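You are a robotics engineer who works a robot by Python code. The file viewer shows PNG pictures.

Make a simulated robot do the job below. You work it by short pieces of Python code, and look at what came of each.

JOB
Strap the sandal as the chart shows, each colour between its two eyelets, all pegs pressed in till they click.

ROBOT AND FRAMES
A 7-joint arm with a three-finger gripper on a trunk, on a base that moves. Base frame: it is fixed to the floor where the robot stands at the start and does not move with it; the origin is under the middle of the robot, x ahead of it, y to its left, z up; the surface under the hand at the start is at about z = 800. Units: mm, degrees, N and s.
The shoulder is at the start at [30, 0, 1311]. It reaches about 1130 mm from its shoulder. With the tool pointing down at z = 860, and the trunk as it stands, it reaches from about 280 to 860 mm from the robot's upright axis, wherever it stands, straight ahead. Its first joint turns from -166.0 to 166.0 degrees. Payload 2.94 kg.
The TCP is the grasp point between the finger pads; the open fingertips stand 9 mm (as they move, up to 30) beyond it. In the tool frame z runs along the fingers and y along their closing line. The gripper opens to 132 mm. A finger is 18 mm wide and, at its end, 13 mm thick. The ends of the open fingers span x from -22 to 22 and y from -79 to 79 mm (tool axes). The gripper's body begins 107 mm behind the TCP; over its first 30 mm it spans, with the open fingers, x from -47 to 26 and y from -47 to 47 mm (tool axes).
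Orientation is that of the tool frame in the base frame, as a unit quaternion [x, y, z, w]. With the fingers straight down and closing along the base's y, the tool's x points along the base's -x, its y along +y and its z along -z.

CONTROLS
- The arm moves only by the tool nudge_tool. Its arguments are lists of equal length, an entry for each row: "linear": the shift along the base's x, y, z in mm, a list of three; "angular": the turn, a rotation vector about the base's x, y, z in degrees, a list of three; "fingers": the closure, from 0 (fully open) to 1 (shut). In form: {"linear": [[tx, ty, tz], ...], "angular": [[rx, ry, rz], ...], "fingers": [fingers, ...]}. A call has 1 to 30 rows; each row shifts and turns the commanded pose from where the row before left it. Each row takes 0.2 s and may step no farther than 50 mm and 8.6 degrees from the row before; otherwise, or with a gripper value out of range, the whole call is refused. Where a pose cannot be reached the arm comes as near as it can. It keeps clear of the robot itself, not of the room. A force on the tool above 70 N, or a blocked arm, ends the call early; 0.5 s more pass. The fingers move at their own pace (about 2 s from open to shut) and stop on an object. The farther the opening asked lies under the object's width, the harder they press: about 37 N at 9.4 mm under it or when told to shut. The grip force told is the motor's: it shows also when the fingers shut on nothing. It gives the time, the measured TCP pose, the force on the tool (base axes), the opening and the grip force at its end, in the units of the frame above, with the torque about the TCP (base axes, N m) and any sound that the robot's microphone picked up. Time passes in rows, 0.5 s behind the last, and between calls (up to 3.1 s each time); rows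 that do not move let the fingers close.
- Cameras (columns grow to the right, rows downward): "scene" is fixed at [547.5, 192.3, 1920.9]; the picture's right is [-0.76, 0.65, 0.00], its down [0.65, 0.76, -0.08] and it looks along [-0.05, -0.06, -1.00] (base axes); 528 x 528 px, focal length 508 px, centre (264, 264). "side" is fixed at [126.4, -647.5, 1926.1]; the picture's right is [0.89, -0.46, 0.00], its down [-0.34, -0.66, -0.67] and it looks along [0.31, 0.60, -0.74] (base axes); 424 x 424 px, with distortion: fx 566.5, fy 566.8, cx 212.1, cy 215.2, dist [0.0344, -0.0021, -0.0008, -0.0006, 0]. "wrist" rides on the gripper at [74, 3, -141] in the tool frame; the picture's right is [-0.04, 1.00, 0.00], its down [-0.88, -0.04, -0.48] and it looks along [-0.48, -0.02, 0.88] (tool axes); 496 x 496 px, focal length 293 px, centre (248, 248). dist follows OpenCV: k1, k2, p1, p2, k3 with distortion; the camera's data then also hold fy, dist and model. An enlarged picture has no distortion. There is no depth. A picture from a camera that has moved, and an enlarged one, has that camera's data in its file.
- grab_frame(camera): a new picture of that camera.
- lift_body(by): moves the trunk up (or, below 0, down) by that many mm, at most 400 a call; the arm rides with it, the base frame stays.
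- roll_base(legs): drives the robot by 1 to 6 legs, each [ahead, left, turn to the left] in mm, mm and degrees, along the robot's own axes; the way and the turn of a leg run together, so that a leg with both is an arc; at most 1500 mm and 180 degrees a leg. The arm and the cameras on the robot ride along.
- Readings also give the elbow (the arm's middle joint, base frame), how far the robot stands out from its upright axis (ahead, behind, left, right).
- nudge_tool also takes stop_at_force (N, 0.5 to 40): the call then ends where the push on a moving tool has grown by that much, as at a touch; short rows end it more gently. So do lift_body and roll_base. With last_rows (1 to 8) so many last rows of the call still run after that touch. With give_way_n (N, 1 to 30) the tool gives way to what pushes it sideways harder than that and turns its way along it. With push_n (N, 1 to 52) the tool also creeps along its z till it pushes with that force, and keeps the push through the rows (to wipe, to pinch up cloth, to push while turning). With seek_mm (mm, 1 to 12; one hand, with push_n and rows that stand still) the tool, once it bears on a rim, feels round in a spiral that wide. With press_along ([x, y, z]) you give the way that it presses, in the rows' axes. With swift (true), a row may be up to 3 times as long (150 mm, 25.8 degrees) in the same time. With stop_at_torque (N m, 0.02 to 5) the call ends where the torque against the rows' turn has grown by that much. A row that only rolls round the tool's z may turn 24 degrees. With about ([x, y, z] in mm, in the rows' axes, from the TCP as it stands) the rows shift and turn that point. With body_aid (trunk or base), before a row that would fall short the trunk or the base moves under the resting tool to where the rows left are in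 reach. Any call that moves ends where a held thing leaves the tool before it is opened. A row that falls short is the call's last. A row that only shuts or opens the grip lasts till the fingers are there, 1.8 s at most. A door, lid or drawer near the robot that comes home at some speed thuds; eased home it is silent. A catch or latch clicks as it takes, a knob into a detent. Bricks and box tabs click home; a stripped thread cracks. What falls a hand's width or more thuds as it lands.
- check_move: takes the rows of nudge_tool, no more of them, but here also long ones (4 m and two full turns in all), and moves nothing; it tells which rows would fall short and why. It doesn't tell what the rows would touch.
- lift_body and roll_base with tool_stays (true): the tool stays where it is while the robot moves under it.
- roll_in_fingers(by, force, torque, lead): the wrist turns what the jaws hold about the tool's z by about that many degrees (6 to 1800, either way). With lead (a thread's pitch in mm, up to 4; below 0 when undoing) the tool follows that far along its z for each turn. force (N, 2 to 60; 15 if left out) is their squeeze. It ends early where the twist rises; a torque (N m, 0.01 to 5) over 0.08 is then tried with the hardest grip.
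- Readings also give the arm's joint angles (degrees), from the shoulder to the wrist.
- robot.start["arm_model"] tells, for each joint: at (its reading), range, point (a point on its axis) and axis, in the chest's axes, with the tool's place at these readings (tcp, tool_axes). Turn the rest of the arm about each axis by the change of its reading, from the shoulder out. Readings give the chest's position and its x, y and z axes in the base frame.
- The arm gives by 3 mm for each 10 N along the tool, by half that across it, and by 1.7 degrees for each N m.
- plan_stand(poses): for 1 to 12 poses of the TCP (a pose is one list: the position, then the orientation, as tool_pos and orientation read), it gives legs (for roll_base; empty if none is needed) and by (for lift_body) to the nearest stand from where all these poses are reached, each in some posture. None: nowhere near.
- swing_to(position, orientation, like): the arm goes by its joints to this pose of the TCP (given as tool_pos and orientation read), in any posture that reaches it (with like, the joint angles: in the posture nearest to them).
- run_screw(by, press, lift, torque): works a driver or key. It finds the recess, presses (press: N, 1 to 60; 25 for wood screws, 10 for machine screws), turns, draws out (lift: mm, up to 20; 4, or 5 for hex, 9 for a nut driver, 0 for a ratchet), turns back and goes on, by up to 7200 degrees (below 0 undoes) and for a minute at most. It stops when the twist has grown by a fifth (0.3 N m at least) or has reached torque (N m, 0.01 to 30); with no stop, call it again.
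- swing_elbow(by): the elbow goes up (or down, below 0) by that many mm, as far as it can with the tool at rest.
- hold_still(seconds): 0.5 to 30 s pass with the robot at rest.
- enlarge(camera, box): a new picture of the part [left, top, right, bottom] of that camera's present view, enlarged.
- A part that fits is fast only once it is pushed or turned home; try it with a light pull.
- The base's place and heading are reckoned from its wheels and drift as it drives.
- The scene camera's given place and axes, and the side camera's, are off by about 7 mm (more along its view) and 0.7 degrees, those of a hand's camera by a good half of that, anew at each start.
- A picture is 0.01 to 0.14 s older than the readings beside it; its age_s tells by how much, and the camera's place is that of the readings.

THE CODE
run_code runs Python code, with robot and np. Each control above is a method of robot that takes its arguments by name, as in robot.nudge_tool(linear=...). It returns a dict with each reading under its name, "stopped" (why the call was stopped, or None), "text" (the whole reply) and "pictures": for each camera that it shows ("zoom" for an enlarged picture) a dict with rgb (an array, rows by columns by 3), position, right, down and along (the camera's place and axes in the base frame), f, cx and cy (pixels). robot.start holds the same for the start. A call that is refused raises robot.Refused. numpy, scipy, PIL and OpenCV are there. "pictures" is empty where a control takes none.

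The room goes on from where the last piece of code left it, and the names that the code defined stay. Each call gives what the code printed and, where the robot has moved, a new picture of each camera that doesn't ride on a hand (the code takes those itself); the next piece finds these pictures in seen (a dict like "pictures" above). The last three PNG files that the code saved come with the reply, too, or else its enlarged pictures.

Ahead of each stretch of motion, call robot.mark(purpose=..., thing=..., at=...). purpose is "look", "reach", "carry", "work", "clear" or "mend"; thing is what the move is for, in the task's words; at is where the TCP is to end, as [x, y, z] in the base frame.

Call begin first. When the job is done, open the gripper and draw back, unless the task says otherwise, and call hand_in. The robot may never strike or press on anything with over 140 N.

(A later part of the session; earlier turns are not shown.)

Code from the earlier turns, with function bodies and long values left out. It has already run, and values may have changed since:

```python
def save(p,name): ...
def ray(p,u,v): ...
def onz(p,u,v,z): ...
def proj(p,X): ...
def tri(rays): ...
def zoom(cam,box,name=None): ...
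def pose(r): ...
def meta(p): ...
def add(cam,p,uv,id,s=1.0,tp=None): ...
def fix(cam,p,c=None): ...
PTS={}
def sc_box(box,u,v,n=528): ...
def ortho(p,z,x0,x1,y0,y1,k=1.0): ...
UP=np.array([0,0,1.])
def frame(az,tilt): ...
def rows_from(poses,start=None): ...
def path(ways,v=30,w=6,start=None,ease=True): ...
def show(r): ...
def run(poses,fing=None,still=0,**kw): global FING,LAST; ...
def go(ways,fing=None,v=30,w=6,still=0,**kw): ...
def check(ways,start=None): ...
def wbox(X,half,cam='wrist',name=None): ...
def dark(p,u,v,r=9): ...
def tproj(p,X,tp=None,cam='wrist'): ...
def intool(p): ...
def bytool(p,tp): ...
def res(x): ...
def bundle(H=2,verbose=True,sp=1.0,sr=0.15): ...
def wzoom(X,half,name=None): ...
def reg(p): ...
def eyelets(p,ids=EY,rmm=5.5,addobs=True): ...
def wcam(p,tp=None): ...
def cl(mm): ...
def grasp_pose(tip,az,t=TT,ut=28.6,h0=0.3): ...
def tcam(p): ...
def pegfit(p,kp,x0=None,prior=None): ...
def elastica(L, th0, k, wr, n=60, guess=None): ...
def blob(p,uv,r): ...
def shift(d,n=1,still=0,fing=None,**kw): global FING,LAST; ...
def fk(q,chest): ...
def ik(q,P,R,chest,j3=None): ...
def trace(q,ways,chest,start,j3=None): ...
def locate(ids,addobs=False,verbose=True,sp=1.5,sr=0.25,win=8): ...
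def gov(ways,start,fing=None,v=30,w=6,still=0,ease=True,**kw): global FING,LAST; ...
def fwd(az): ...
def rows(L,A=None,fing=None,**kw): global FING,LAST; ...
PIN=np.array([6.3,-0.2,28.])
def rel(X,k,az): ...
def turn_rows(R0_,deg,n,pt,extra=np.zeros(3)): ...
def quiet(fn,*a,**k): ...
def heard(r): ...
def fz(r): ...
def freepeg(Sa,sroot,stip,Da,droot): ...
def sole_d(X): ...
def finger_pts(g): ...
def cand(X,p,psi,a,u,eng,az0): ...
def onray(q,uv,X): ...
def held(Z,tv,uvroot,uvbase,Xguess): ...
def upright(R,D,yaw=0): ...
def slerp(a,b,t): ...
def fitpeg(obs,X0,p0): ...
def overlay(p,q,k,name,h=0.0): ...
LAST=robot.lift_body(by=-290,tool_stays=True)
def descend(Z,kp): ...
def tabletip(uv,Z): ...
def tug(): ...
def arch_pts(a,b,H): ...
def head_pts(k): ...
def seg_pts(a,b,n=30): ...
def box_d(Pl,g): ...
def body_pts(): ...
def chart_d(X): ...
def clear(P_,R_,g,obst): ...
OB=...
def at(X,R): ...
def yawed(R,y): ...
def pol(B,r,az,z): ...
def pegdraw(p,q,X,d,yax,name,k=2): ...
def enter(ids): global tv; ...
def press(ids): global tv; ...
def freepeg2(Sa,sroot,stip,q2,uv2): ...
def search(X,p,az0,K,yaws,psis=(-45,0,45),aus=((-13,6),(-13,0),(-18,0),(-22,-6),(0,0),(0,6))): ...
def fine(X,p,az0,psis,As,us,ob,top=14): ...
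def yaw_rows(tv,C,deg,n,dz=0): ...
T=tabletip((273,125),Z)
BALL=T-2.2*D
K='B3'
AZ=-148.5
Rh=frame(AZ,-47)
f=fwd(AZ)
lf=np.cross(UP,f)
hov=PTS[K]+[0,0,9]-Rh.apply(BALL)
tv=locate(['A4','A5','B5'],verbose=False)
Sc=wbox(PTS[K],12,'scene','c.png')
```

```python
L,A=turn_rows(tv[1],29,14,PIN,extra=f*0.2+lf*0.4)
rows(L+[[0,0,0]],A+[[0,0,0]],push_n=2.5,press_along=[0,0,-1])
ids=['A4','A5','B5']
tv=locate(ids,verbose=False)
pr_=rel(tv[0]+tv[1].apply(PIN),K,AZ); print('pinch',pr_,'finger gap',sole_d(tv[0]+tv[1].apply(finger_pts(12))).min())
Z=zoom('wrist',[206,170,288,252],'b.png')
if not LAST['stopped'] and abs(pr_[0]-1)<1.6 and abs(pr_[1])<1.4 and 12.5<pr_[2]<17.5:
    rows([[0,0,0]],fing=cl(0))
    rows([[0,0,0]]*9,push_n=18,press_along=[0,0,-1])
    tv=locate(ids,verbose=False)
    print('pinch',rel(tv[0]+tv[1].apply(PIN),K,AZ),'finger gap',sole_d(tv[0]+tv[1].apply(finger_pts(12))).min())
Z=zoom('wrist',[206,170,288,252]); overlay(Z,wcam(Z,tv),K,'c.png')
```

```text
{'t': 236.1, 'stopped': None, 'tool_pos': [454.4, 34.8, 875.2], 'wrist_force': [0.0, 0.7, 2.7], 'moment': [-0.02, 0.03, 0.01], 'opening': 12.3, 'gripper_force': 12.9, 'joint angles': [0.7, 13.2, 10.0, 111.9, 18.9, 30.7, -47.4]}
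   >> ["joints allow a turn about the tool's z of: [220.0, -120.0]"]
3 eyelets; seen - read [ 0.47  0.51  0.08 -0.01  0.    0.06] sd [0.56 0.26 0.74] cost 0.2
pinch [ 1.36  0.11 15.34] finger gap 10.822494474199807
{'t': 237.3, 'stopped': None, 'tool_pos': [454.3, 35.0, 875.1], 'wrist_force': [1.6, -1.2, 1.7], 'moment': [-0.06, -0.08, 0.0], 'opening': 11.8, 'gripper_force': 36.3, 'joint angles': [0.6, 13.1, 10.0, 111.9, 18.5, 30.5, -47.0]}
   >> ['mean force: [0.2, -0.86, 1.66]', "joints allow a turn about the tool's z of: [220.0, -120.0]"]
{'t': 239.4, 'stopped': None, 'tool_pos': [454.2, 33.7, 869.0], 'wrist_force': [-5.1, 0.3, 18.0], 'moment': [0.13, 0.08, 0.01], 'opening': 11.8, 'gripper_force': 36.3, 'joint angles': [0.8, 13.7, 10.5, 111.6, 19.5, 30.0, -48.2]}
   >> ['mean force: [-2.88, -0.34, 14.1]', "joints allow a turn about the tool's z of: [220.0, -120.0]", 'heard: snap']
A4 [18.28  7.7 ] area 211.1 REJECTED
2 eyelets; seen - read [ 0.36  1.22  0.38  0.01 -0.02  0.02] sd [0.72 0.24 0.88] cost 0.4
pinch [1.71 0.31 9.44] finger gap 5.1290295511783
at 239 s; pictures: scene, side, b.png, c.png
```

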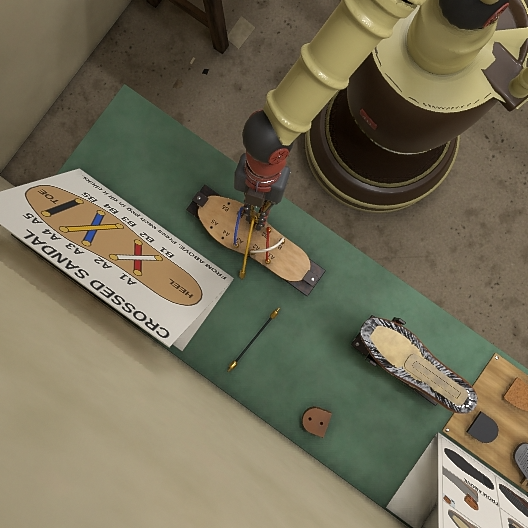

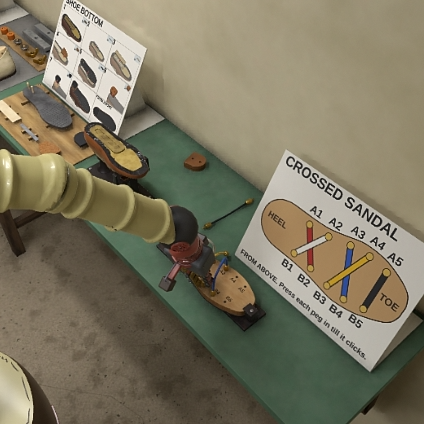

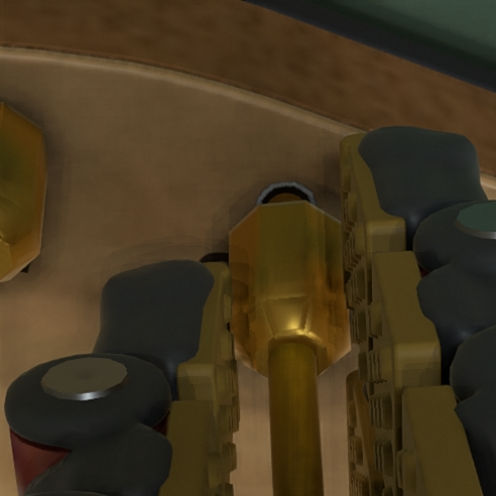

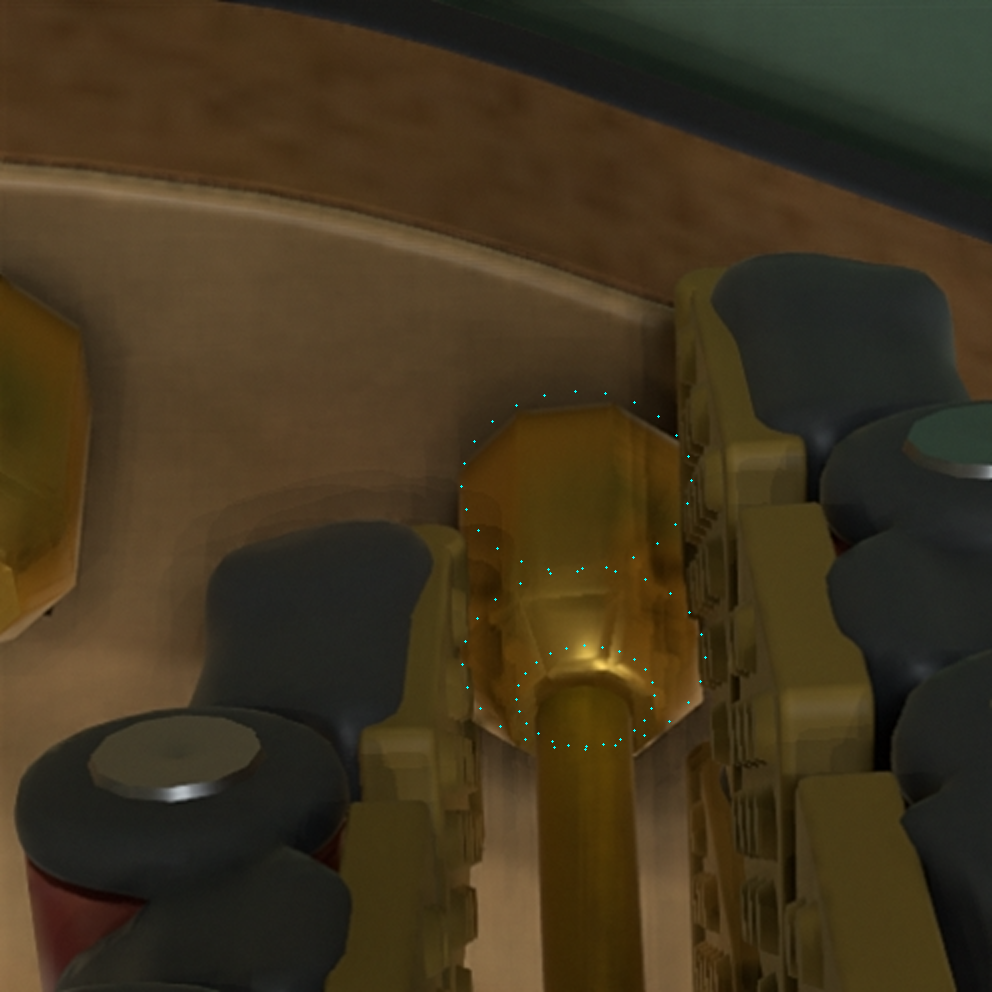

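```python
robot.mark(purpose='work',thing='light pull on the yellow strap peg in B3',at=[454,34,870])
z0=tv[0][2]; print(tug()); tv=locate(['A5','B5'],verbose=False); print('rose',tv[0][2]-z0)
Sa=zoom('scene',[229,259,257,287],'a.png'); Da=zoom('side',[208,240,236,268],'b.png'); Zb=zoom('wrist',[226,262,306,342],'c.png')
```

```text
up 6.6 force [-2.72, -2.58, 3.36] [454.3, 33.7, 869.0] []
up 1.5 force [-1.42, -2.43, 0.65] [454.3, 33.8, 869.0] []
up 0.9 force [-0.73, -1.17, -2.75] [454.2, 33.7, 869.0] []
True
2 eyelets; seen - read [ 0.38  1.27  0.19  0.02 -0.01 -0.03] sd [0.71 0.24 0.88] cost 0.4
rose -0.19151346649334755
at 242 s; pictures: scene, side, a.png, b.png, c.png
```

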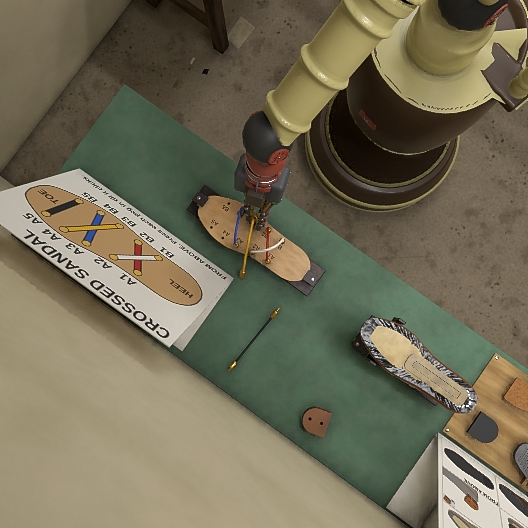

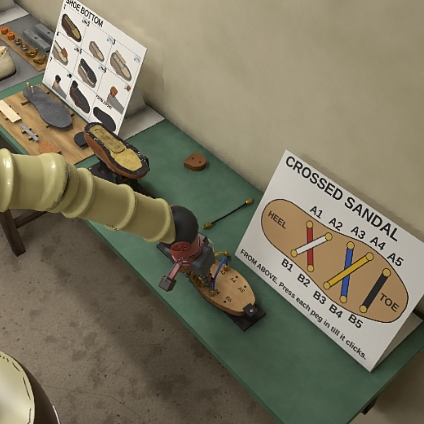

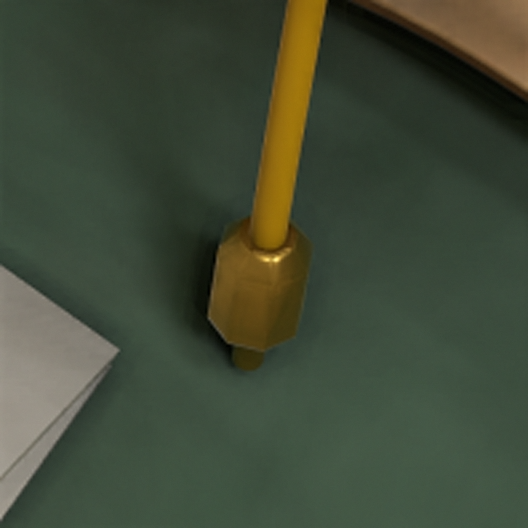

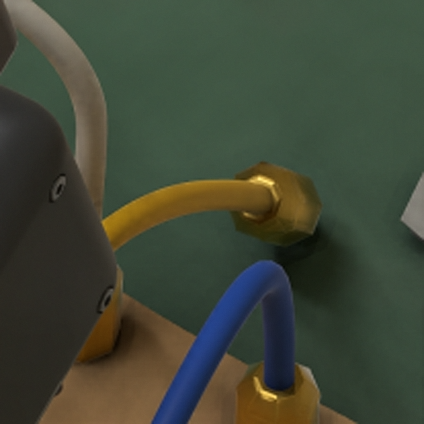

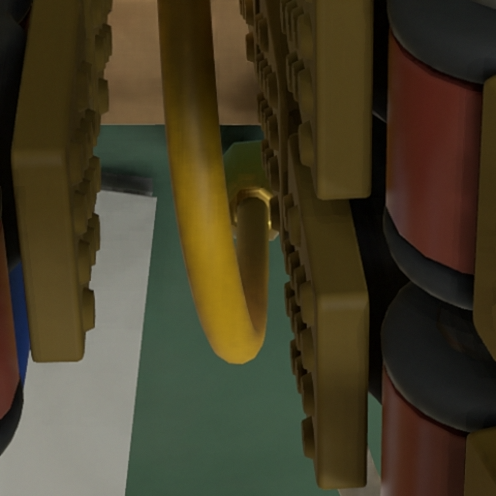

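```python
Xy,py=freepeg(Sa,(270,238),(245,366),Da,(260,198))
print(proj(wcam(Zb,tv),Xy)); d=Xy-PTS['B3']; print(np.hypot(*d[:2]),np.degrees(np.arctan2(d[1],d[0])))
azp=np.degrees(np.arctan2(py[1],py[0]))
fine(Xy,py,azp+180,(0,15,30,45),(-18,-15,-12),(0,6),OB,12)
search(Xy,py,azp+180,'A4',(-30,-45,-60,-75,-90),psis=(0,),aus=((-14,6),))
search(Xy,py,azp+180,'A4',(0,-15,-30,-45),psis=(45,),aus=((-12,6),))
```

```text
root [551.83 104.95 821.93] [0.19 0.19] tip [565.56 114.5  800.35] az 34.80610128805568 el -52.22589808404555
[254.37 214.1 ]
115.4142047920614 35.88605019904242
(2.6, 30, -18, 0, 'white', 12.5, np.float64(1.3), 24)
(1.6, 45, -18, 0, 'blue', 6.3, np.float64(1.3), 28)
(-0.4, 45, -12, 6, 'blue', 8.2, np.float64(2.3), 30)
(-1.0, 30, -12, 6, 'white', 14.6, np.float64(2.3), 28)
(-1.0, 15, -18, 0, 'white', 9.4, np.float64(1.3), 21)
(-2.2, 30, -15, 0, 'white', 10.7, np.float64(2.4), 26)
(-2.3, 45, -15, 0, 'blue', 4.9, np.float64(2.4), 29)
(-3.7, 0, -12, 6, 'white', 6.2, np.float64(2.3), 26)
(-3.7, 0, -12, 0, 'white', 0.5, np.float64(3.5), 26)
(-3.8, 0, -15, 0, 'white', 2.4, np.float64(2.4), 23)
(-4.5, 0, -18, 0, 'white', 3.7, np.float64(1.3), 20)
(-4.9, 15, -12, 6, 'white', 12.9, np.float64(2.3), 26)
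0 -14 6 tilt 24 white 2.6  | -30 az-175 blue -1.2 | -45 az170 blueheads -1.6 | -60 az155 blueheads 1.7 | -75 az140 sole 4.5 | -90 az125 sole 4.5
45 -12 6 tilt 30 blue -0.0  | 0 az170 blueheads -1.6 | -15 az155 blueheads 1.6 | -30 az140 sole 5.0 | -45 az125 sole 5.0
at 242 s; pictures: none, as the robot has not moved
```

```python
Pg,Rg=cand(Xy,py,0,-14,6.0,5.8,azp+180); zg=Rg.apply([0,0,1]); p0,r0=tv; f=fwd(azp+180)
ways=[(p0+r0.apply([0,0,-35])+[0,0,8],r0),(p0+r0.apply([0,0,-30])+[0,0,56]-f*18,r0),(Pg+[0,0,105]+f*8,Rg),(Pg+[0,0,26]-f*2,Rg)]
ps=path(ways,22,5,start=tv)
mn=lambda c,n=2: sorted(c.items(),key=lambda t:t[1])[:n]
for P_,R_ in ps+path([(Pg,Rg)],8,5,start=ps[-1]): print(P_,mn(clear(P_,R_,19,OB),3))
check(ways+[(Pg,Rg)],tv)
```

```text
[452.4   33.66 878.88] [('blue', -0.9), ('red', 2.7), ('blueheads', 3.8)]
[449.62  31.99 891.27] [('blue', -0.6), ('red', 5.3), ('blueheads', 11.9)]
[446.31  30.01 905.97] [('blue', 4.9), ('red', 9.2), ('blueheads', 25.8)]
[449.55  32.33 921.89] [('blue', 7.4), ('red', 12.0), ('white', 34.5)]
[455.93  36.71 939.01] [('red', 19.1), ('blue', 19.1), ('white', 26.9)]
[464.52  42.7  953.56] [('white', 23.4), ('red', 27.2), ('blue', 29.5)]
[481.4   54.76 952.69] [('white', 14.5), ('red', 20.2), ('blue', 25.9)]
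[498.61  67.06 951.8 ] [('white', 7.2), ('red', 14.8), ('blue', 29.1)]
[515.81  79.36 950.92] [('white', 0.3), ('red', 17.6), ('blue', 38.5)]
[532.69  91.43 950.05] [('white', 16.2), ('red', 25.5), ('blue', 52.1)]
[544.93 100.16 943.85] [('white', 27.7), ('red', 31.9), ('blue', 60.0)]
[546.86 101.5  925.22] [('white', 22.3), ('red', 24.3), ('redheads', 47.5)]
[548.63 102.73 908.17] [('white', 17.4), ('red', 20.0), ('redheads', 35.5)]
[550.2  103.82 893.09] [('white', 13.1), ('red', 17.2), ('redheads', 28.6)]
[551.52 104.74 880.39] [('white', 9.4), ('red', 15.1), ('redheads', 23.5)]
[552.55 105.46 870.45] [('white', 6.9), ('red', 13.8), ('chart', 19.5)]
[552.31 105.29 866.49] [('white', 5.6), ('red', 13.2), ('chart', 17.8)]
[551.94 105.03 860.67] [('white', 4.1), ('red', 13.1), ('chart', 15.2)]
[551.53 104.75 854.22] [('white', 3.1), ('sole', 11.4), ('chart', 12.4)]
[551.16 104.49 848.4 ] [('white', 2.6), ('sole', 8.9), ('chart', 9.8)]
[550.91 104.32 844.45] [('white', 2.5), ('sole', 7.2), ('chart', 8.1)]
every row is in reach
at 242 s; pictures: scene, side
```

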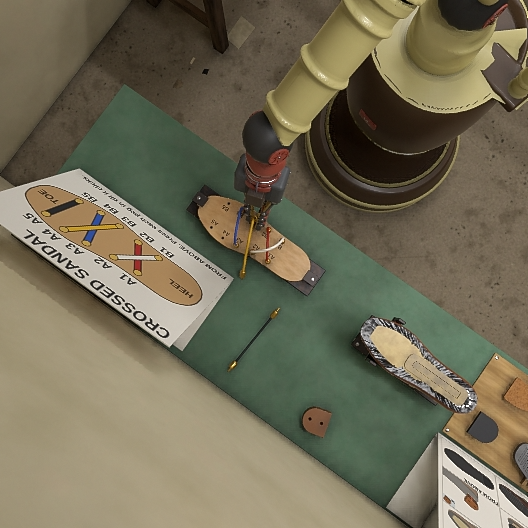

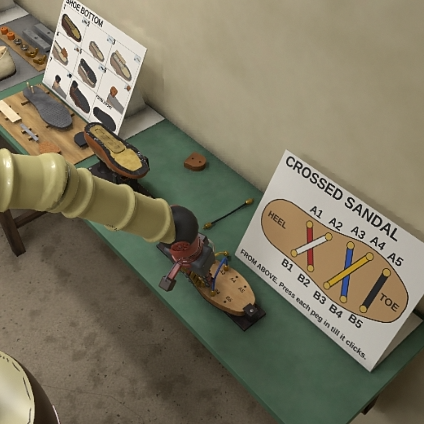

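```python
ways[1]=(ways[1][0]+[0,0,10],ways[1][1]); ways[2]=(ways[2][0]+[0,0,13],ways[2][1])
robot.mark(purpose='clear',thing='yellow strap peg in B3',at=[float(v) for v in ways[1][0]])
rows([[0,0,-0.6]],fing=cl(19)); 
if LAST['opening']<17: rows([[0,0,0]])
robot.mark(purpose='reach',thing='free peg of the yellow strap',at=[float(v) for v in Pg])
gov(ways,tv,v=22,w=5,still=1)
tv=locate(['A4','A5','B5'],verbose=False)
Z=wzoom(Xy+10*py,45); pegdraw(Z,wcam(Z,tv),Xy,py,Rg.apply([0,1,0]),'b.png')
Sa=wbox(Xy+10*py,14,'scene'); pegdraw(Sa,fix('scene',Sa),Xy,py,Rg.apply([0,1,0]),'a.png'); zoom('wrist',[0,0,496,496],'c.png');
```

```text
{'t': 242.9, 'stopped': None, 'tool_pos': [454.8, 36.3, 870.9], 'wrist_force': [-0.1, 0.1, -0.2], 'moment': [-0.03, 0.01, -0.06], 'opening': 19.0, 'gripper_force': 0.0, 'joint angles': [0.6, 13.3, 10.5, 111.8, 19.0, 30.2, -47.6]}
   >> ["joints allow a turn about the tool's z of: [220.0, -120.0]"]
{'t': 246.7, 'stopped': None, 'tool_pos': [553.6, 105.7, 870.3], 'wrist_force': [0.3, -0.6, 0.1], 'moment': [0.01, 0.0, -0.02], 'opening': 19.0, 'gripper_force': 0.0, 'joint angles': [-4.6, 21.8, 10.2, 98.3, 23.6, 30.7, -49.0]}
   >> ["joints allow a turn about the tool's z of: [220.0, -120.0]"]
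A4 [25.41 -6.1 ] area 150.0 REJECTED
1 eyelets; seen - read [ 0.27  0.12  0.15 -0.01 -0.    0.01] sd [0.91 0.45 1.24] cost 0.0
at 247 s; pictures: scene, side, b.png, a.png, c.png
```

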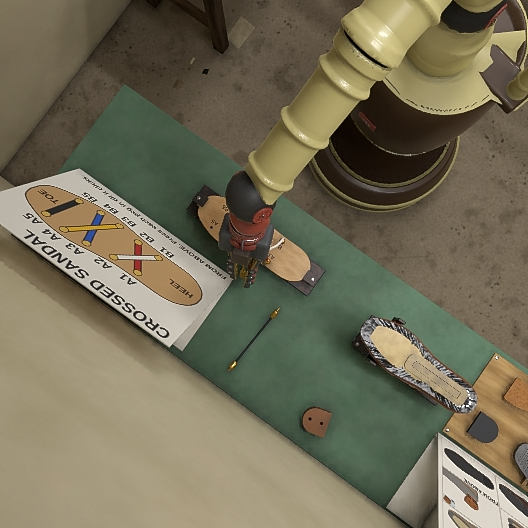

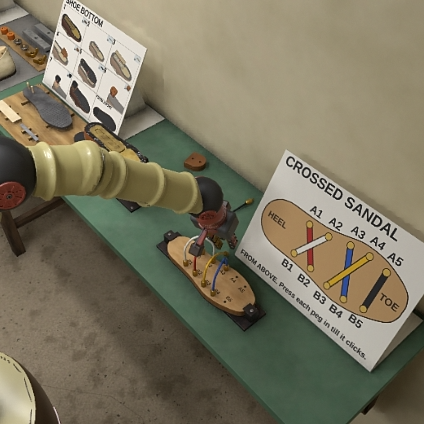

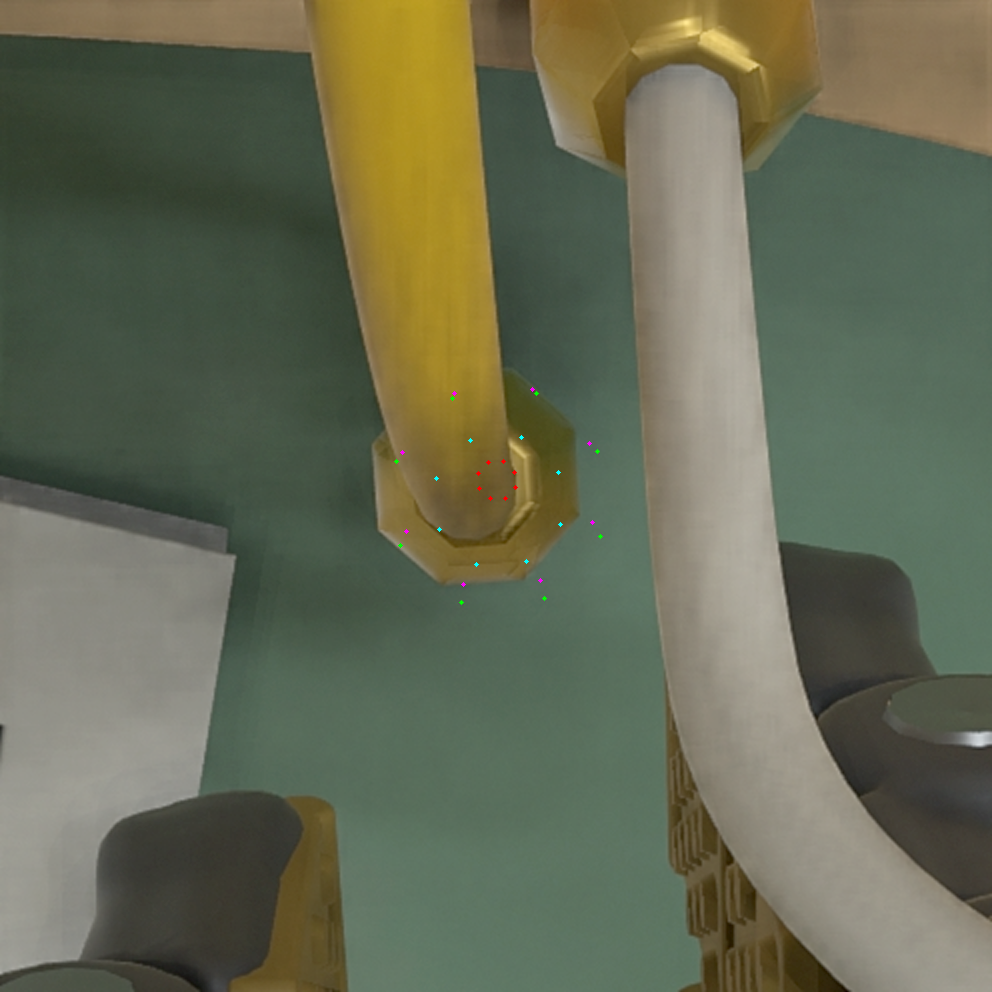

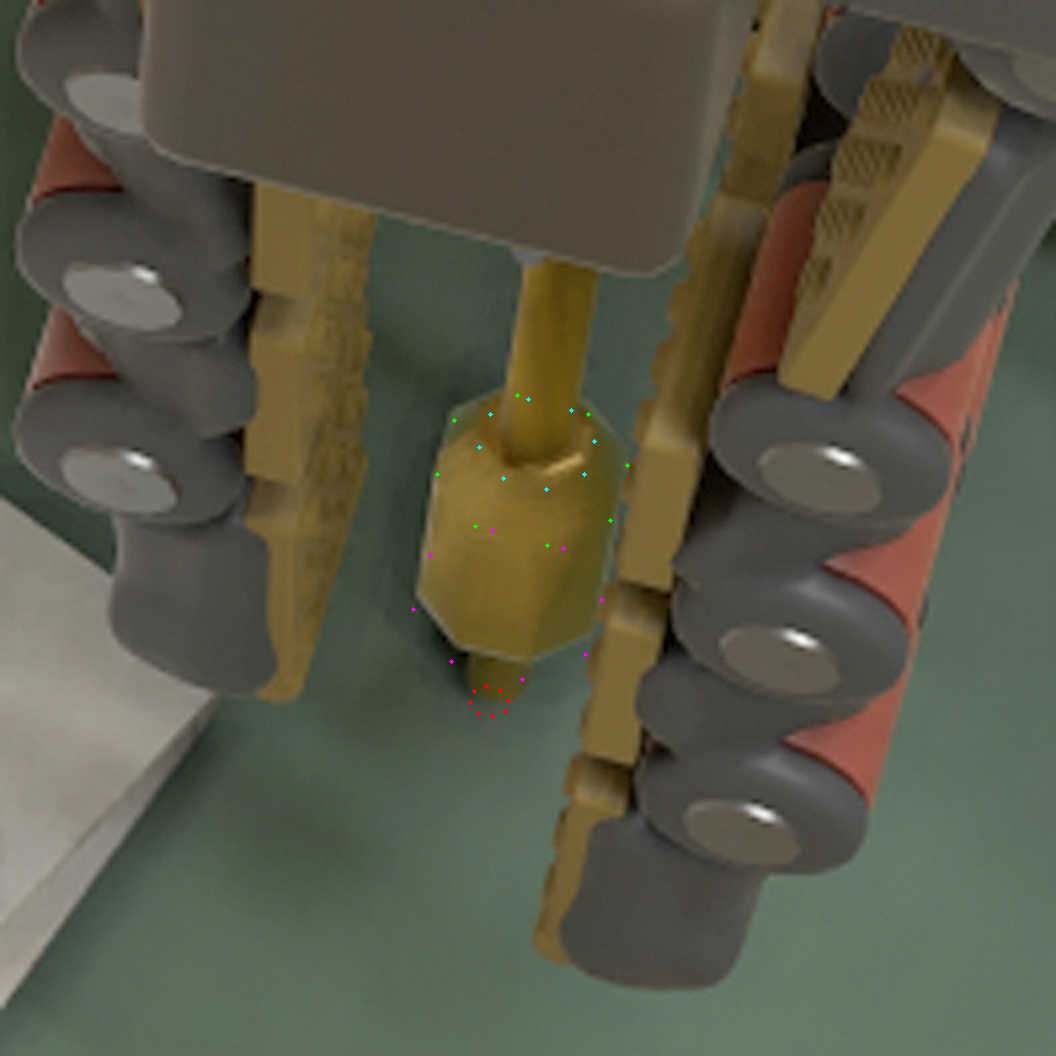

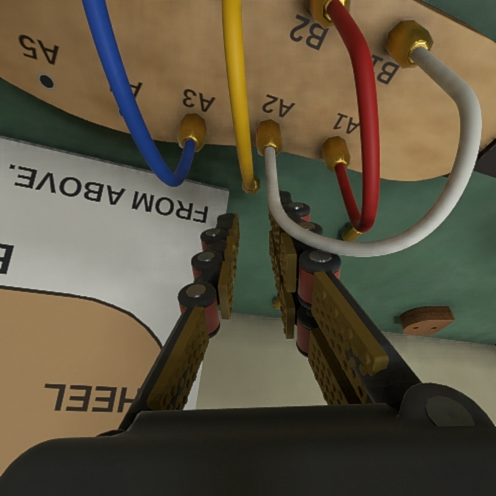

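```python
q=wcam(Z,tv); qs=fix('scene',Sa)
Xy,py=fitpeg([(q,(238,241),0,1),(q,(237.5,232.5),17,1),(qs,(268.5,220),0,3),(qs,(248,341.5),27.3,3)],Xy,py)
azp=np.degrees(np.arctan2(py[1],py[0])); Pg,Rg=cand(Xy,py,0,-14,5.8,5.8,azp+180); print(mn(clear(Pg,Rg,19,OB),4))
gov([(Pg,Rg)],tv,v=6,stop_at_force=4)
tv=locate(['A4','A5'],verbose=False); print(tv[1].inv().apply(Pg-tv[0]))
Z=zoom('wrist',[224,188,284,248]); pegdraw(Z,wcam(Z,tv),Xy,py,Rg.apply([0,1,0]),'b.png')
Sa=wbox(Xy+10*py,14,'scene'); pegdraw(Sa,fix('scene',Sa),Xy,py,Rg.apply([0,1,0]),'a.png')
```

```text
fit root [552.15 103.64 820.72] dir [ 0.49  0.34 -0.8 ] cost 9.4 sd [0.25 0.19 0.35 0.01 0.01]
[('white', 2.9), ('sole', 6.7), ('chart', 7.3), ('table', 7.7)]
{'t': 248.6, 'stopped': "stopped in row 6: the force on the tool changed by as much as was asked; the commanded pose now lies on the row's line, as far along as the tool got", 'tool_pos': [553.7, 104.4, 853.2], 'wrist_force': [-0.4, 0.4, 2.3], 'moment': [-0.08, 0.11, -0.03], 'opening': 19.0, 'gripper_force': 0.2, 'joint angles': [-4.4, 23.2, 11.0, 97.8, 23.5, 30.3, -49.1]}
   >> ["joints allow a turn about the tool's z of: [220.0, -120.0]", "stopped in row 6: the force on the tool changed by as much as was asked; the commanded pose now lies on the row's line, as far along as the tool got"]
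A4 [-26.7    4.98] area 169.6 REJECTED
1 eyelets; seen - read [-1.19 -1.09 -0.52  0.02  0.01 -0.06] sd [1.01 0.45 1.25] cost 0.6
[4.49 0.4  8.43]
at 249 s; pictures: scene, side, b.png, a.png
```

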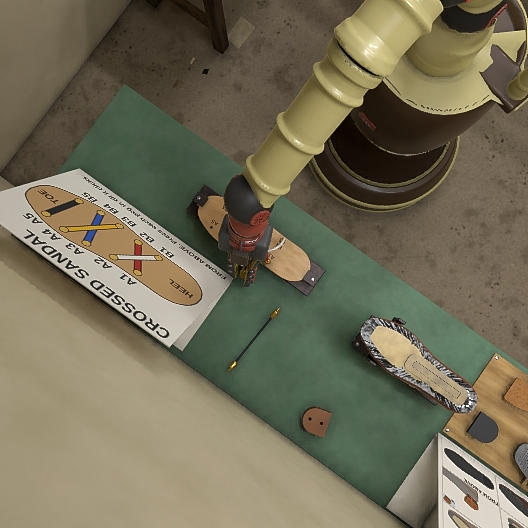

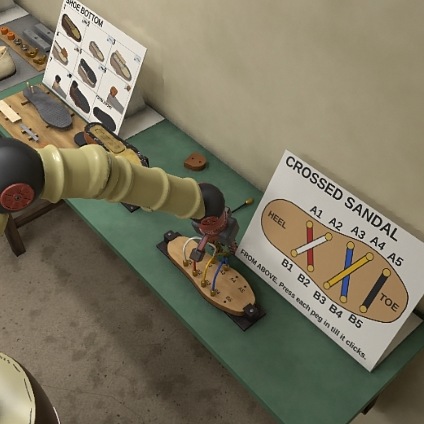

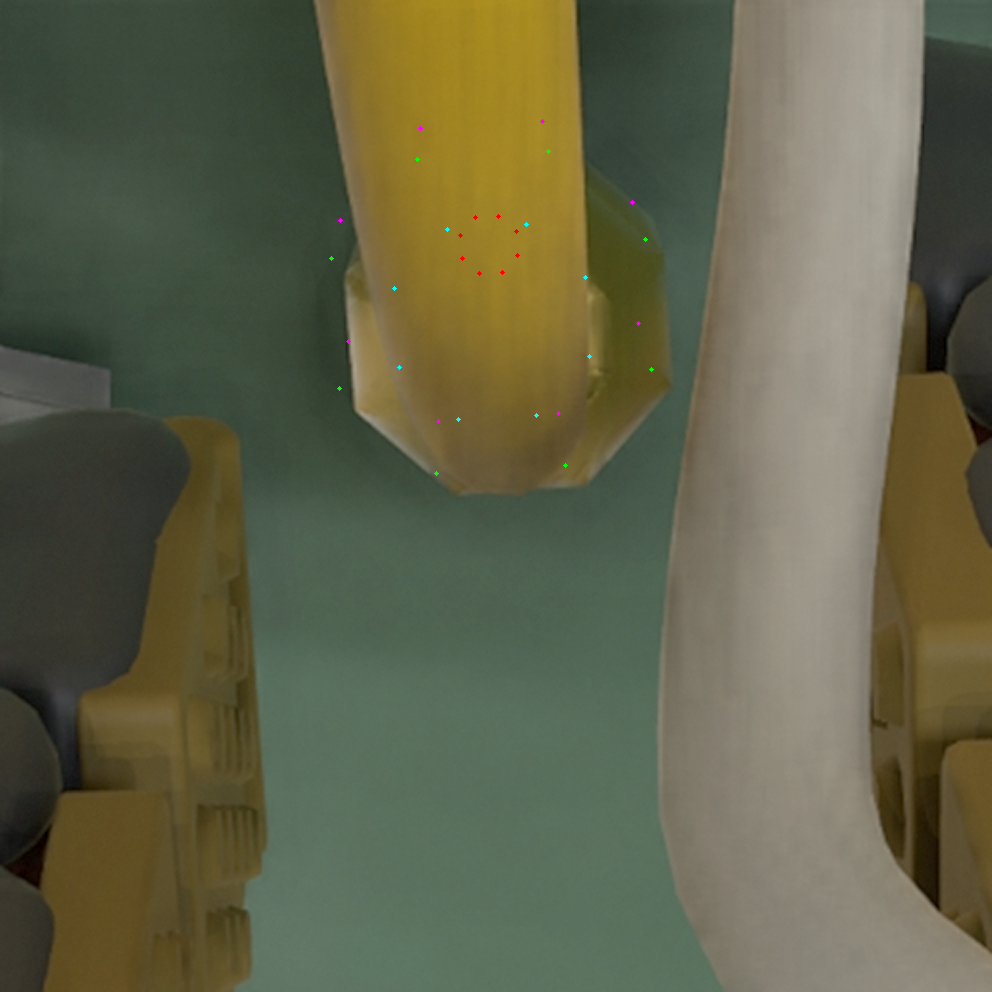

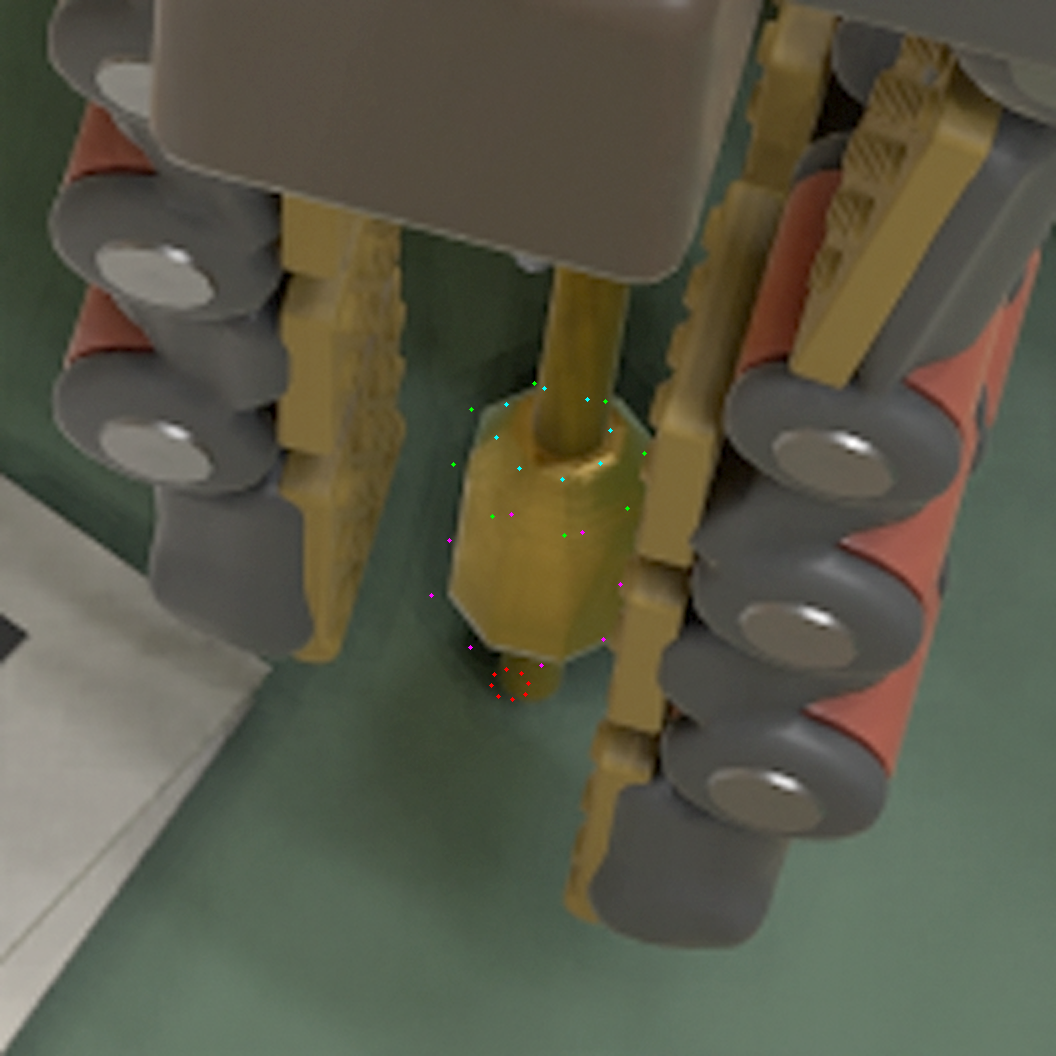

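```python
LAST=robot.hold_still(seconds=0.5); show(LAST)
Da=zoom('side',[185,220,245,280],'a.png'); zoom('wrist',[150,100,400,350],'b.png'); zoom('scene',[225,225,295,295],'c.png');
```

```text
{'t': 249.1, 'stopped': None, 'tool_pos': [553.5, 104.4, 853.2], 'wrist_force': [-0.8, 0.1, 1.9], 'moment': [-0.02, 0.1, -0.03], 'opening': 19.0, 'gripper_force': 0.0, 'joint angles': [-4.4, 23.1, 11.0, 97.8, 23.6, 30.3, -49.2]}
   >> ['mean force: [-0.19, 0.69, 2.37]']
at 249 s; pictures: scene, side, a.png, b.png, c.png
```

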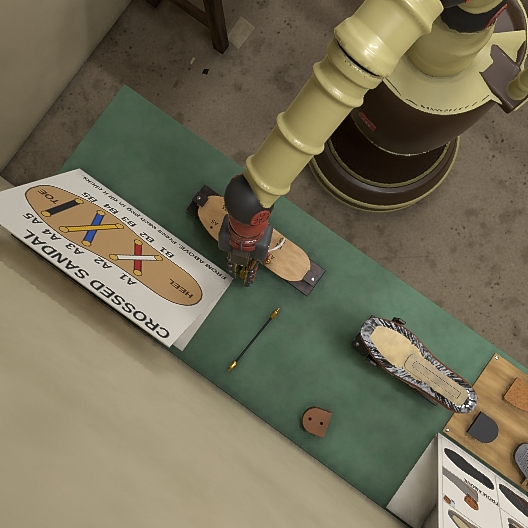

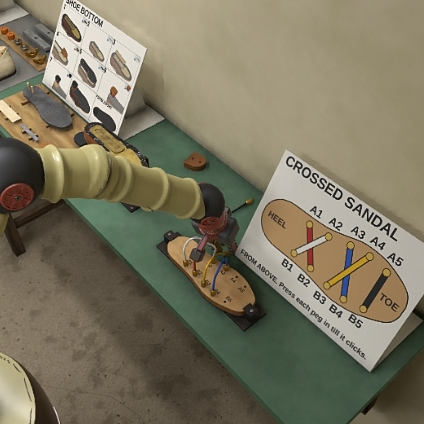

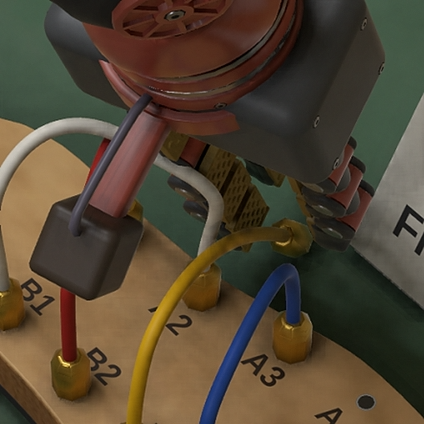

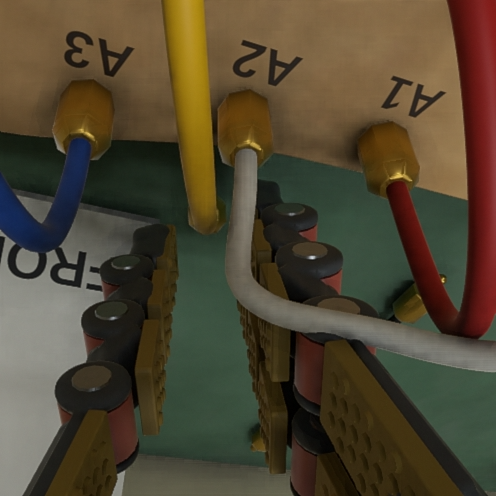

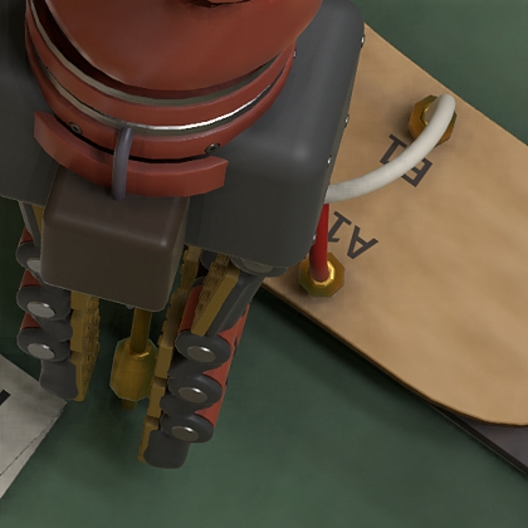

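```python
q=wcam(Z,tv); qs=fix('scene',Sa)
Xy,py=fitpeg([(q,(255.5,170.5),0,1),(q,(252.5,145),17,1.5),(qs,(285.5,220),0,3),(qs,(264.5,341.5),27.3,3)],Xy,py)
azp=np.degrees(np.arctan2(py[1],py[0]))
print('now',mn(clear(*tv,19,OB),4))
for a in (-14,-21,-24,-27):
    Pg,Rg=cand(Xy,py,0,a,5.8,5.5,azp+180); print(a,mn(clear(Pg,Rg,19,OB),5))
    Dl=Rg.inv().apply(py); Tl=Rg.inv().apply(Xy+28*py-Pg)
    for yaw in (-70,-80,-90):
        Ri=upright(Rg,Dl,yaw); print('    ',yaw,mn(clear(PTS['A4']-11*UP-Ri.apply(Tl),Ri,20,OB),3))
```

```text
fit root [551.76 104.19 821.79] dir [ 0.49  0.34 -0.8 ] cost 3.1 sd [0.24 0.18 0.31 0.01 0.01]
now [('white', 3.9), ('sole', 11.3), ('chart', 11.3), ('whiteheads', 15.2)]
-14 [('white', 2.7), ('sole', 7.2), ('chart', 8.3), ('table', 9.0), ('whiteheads', 11.0)]
     -70 [('sole', 5.0), ('blueheads', 5.0), ('blue', 9.8)]
     -80 [('sole', 5.0), ('blueheads', 7.9), ('blue', 12.6)]
     -90 [('sole', 5.0), ('blueheads', 9.9), ('blue', 14.5)]
-21 [('chart', 7.0), ('sole', 9.8), ('white', 10.6), ('table', 10.9), ('redheads', 15.0)]
     -70 [('sole', 3.3), ('blueheads', 5.7), ('blue', 9.9)]
     -80 [('sole', 3.3), ('blueheads', 8.6), ('blue', 12.7)]
     -90 [('sole', 3.3), ('blueheads', 10.6), ('blue', 14.7)]
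-24 [('chart', 6.5), ('sole', 11.1), ('table', 11.7), ('white', 14.1), ('redheads', 16.2)]
     -70 [('sole', 2.6), ('blueheads', 6.1), ('blue', 10.1)]
     -80 [('sole', 2.6), ('blueheads', 9.0), ('blue', 12.9)]
     -90 [('sole', 2.6), ('blueheads', 11.0), ('blue', 14.9)]
-27 [('chart', 6.0), ('sole', 12.0), ('table', 12.5), ('redheads', 17.4), ('white', 17.8)]
     -70 [('sole', 1.9), ('blueheads', 6.6), ('blue', 10.3)]
     -80 [('sole', 1.9), ('blueheads', 9.4), ('blue', 13.2)]
     -90 [('sole', 1.9), ('blueheads', 11.4), ('blue', 15.2)]
at 249 s; pictures: none, as the robot has not moved
```

```python
Pg,Rg=cand(Xy,py,0,-23,5.8,5.2,azp+180)
robot.mark(purpose='mend',thing='take the finger off the white strap and reach the free yellow peg',at=[float(v) for v in Pg])
gov([(Pg+[0,0,8],slerp(tv[1],Rg,0.9)),(Pg,Rg)],tv,v=4,w=3,stop_at_force=4)
tv=locate(['A4','A5'],verbose=False); print(tv[1].inv().apply(Pg-tv[0]))
Z=zoom('wrist',[224,188,284,248]); pegdraw(Z,wcam(Z,tv),Xy,py,Rg.apply([0,1,0]),'b.png')
Da=zoom('side',[185,220,245,280],'a.png'); zoom('wrist',[150,100,400,350],'c.png');
```

```text
{'t': 250.7, 'stopped': None, 'tool_pos': [554.0, 106.6, 843.6], 'wrist_force': [0.5, 0.0, -0.4], 'moment': [0.0, 0.0, -0.01], 'opening': 19.0, 'gripper_force': 0.0, 'joint angles': [-6.7, 27.6, 8.5, 92.8, 10.3, 38.9, -36.4]}
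   >> ["joints allow a turn about the tool's z of: [210.0, -130.0]"]
A4 [-11.48   1.33] area 158.2 REJECTED
1 eyelets; seen - read [-0.81  0.44 -0.67  0.04  0.   -0.05] sd [0.87 0.55 1.29] cost 0.3
[-1.24 -1.53 -2.11]
at 251 s; pictures: scene, side, b.png, a.png, c.png
```

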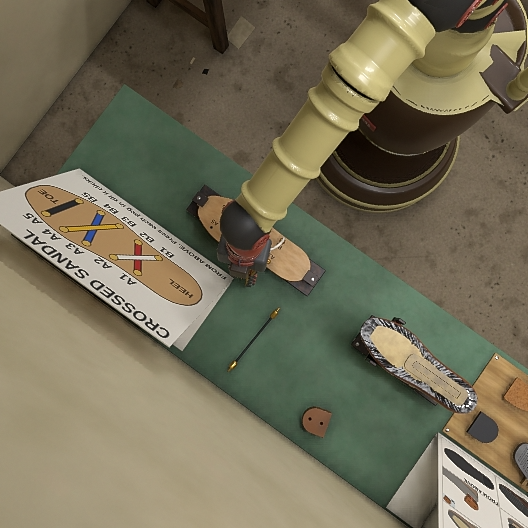

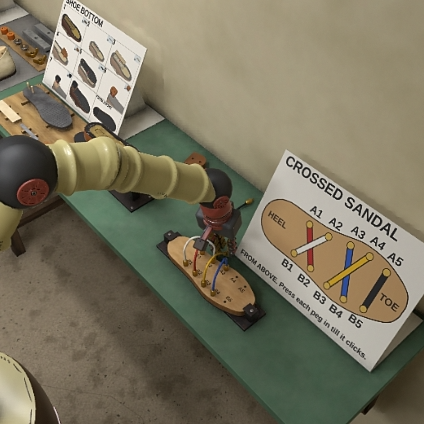

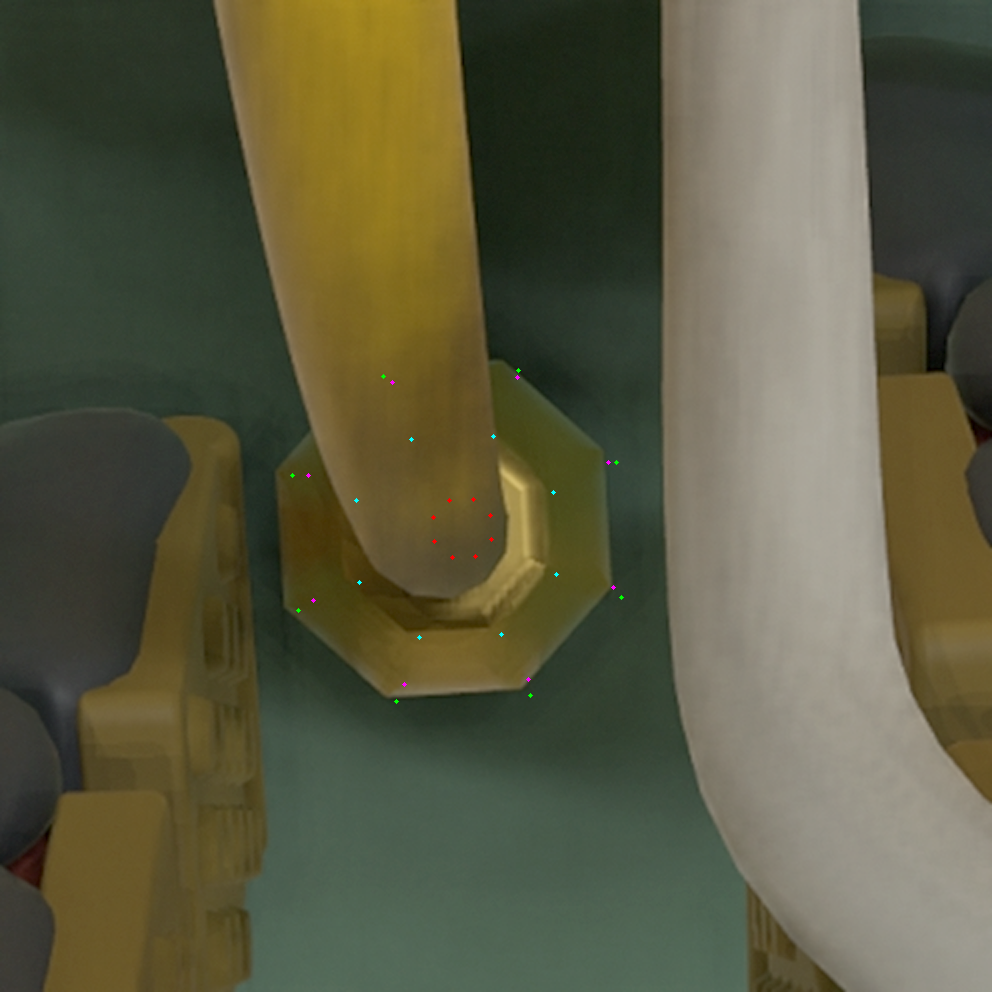

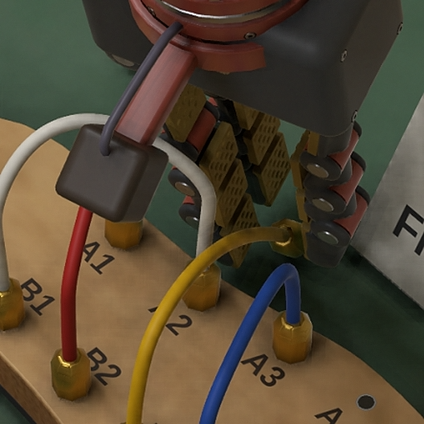

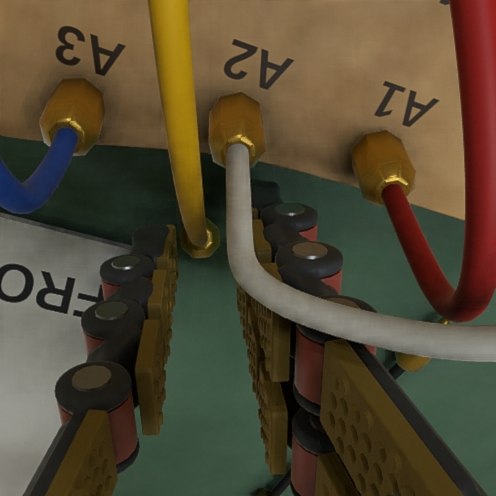

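```python
robot.mark(purpose='reach',thing='free peg of the yellow strap',at=[float(v) for v in Pg])
rows([tv[1].apply([-0.5,-0.95,-1.3])]*2+[[0,0,0]])
rows([[0,0,0]],fing=cl(0))
tv=locate(['A5'],verbose=False)
ROOT=tv[1].inv().apply(Xy-tv[0]); D=tv[1].inv().apply(py); print(ROOT,D); ROOT[1]=0; D[1]=0; D/=np.linalg.norm(D); T=ROOT+28*D
Z=zoom('wrist',[224,188,284,248]); pegdraw(Z,tcam(Z),ROOT,D,np.array([0,1.,0]),'b.png')
Da=wbox(Xy+10*py,10,'side'); pegdraw(Da,fix('side',Da),tv[0]+tv[1].apply(ROOT),tv[1].apply(D),Rg.apply([0,1,0]),'a.png')
```

```text
{'t': 251.4, 'stopped': None, 'tool_pos': [554.0, 106.1, 846.6], 'wrist_force': [0.1, -1.1, 0.1], 'moment': [0.03, -0.01, -0.05], 'opening': 19.0, 'gripper_force': 0.1, 'joint angles': [-6.7, 27.6, 8.4, 92.6, 10.3, 39.2, -36.4]}
   >> ["joints allow a turn about the tool's z of: [210.0, -130.0]"]
{'t': 252.4, 'stopped': None, 'tool_pos': [554.0, 105.0, 846.0], 'wrist_force': [0.3, 0.1, -0.8], 'moment': [-0.01, 0.0, -0.01], 'opening': 12.0, 'gripper_force': 36.8, 'joint angles': [-6.6, 27.6, 8.4, 92.6, 10.2, 39.3, -36.4]}
   >> ['mean force: [0.09, 0.15, -0.16]', "joints allow a turn about the tool's z of: [210.0, -130.0]"]
1 eyelets; seen - read [ 0.09  0.65 -0.19  0.02 -0.    0.  ] sd [0.83 0.53 1.26] cost 0.1
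[ 8.42  0.34 22.66] [-0.38  0.    0.92]
at 252 s; pictures: scene, side, b.png, a.png
```

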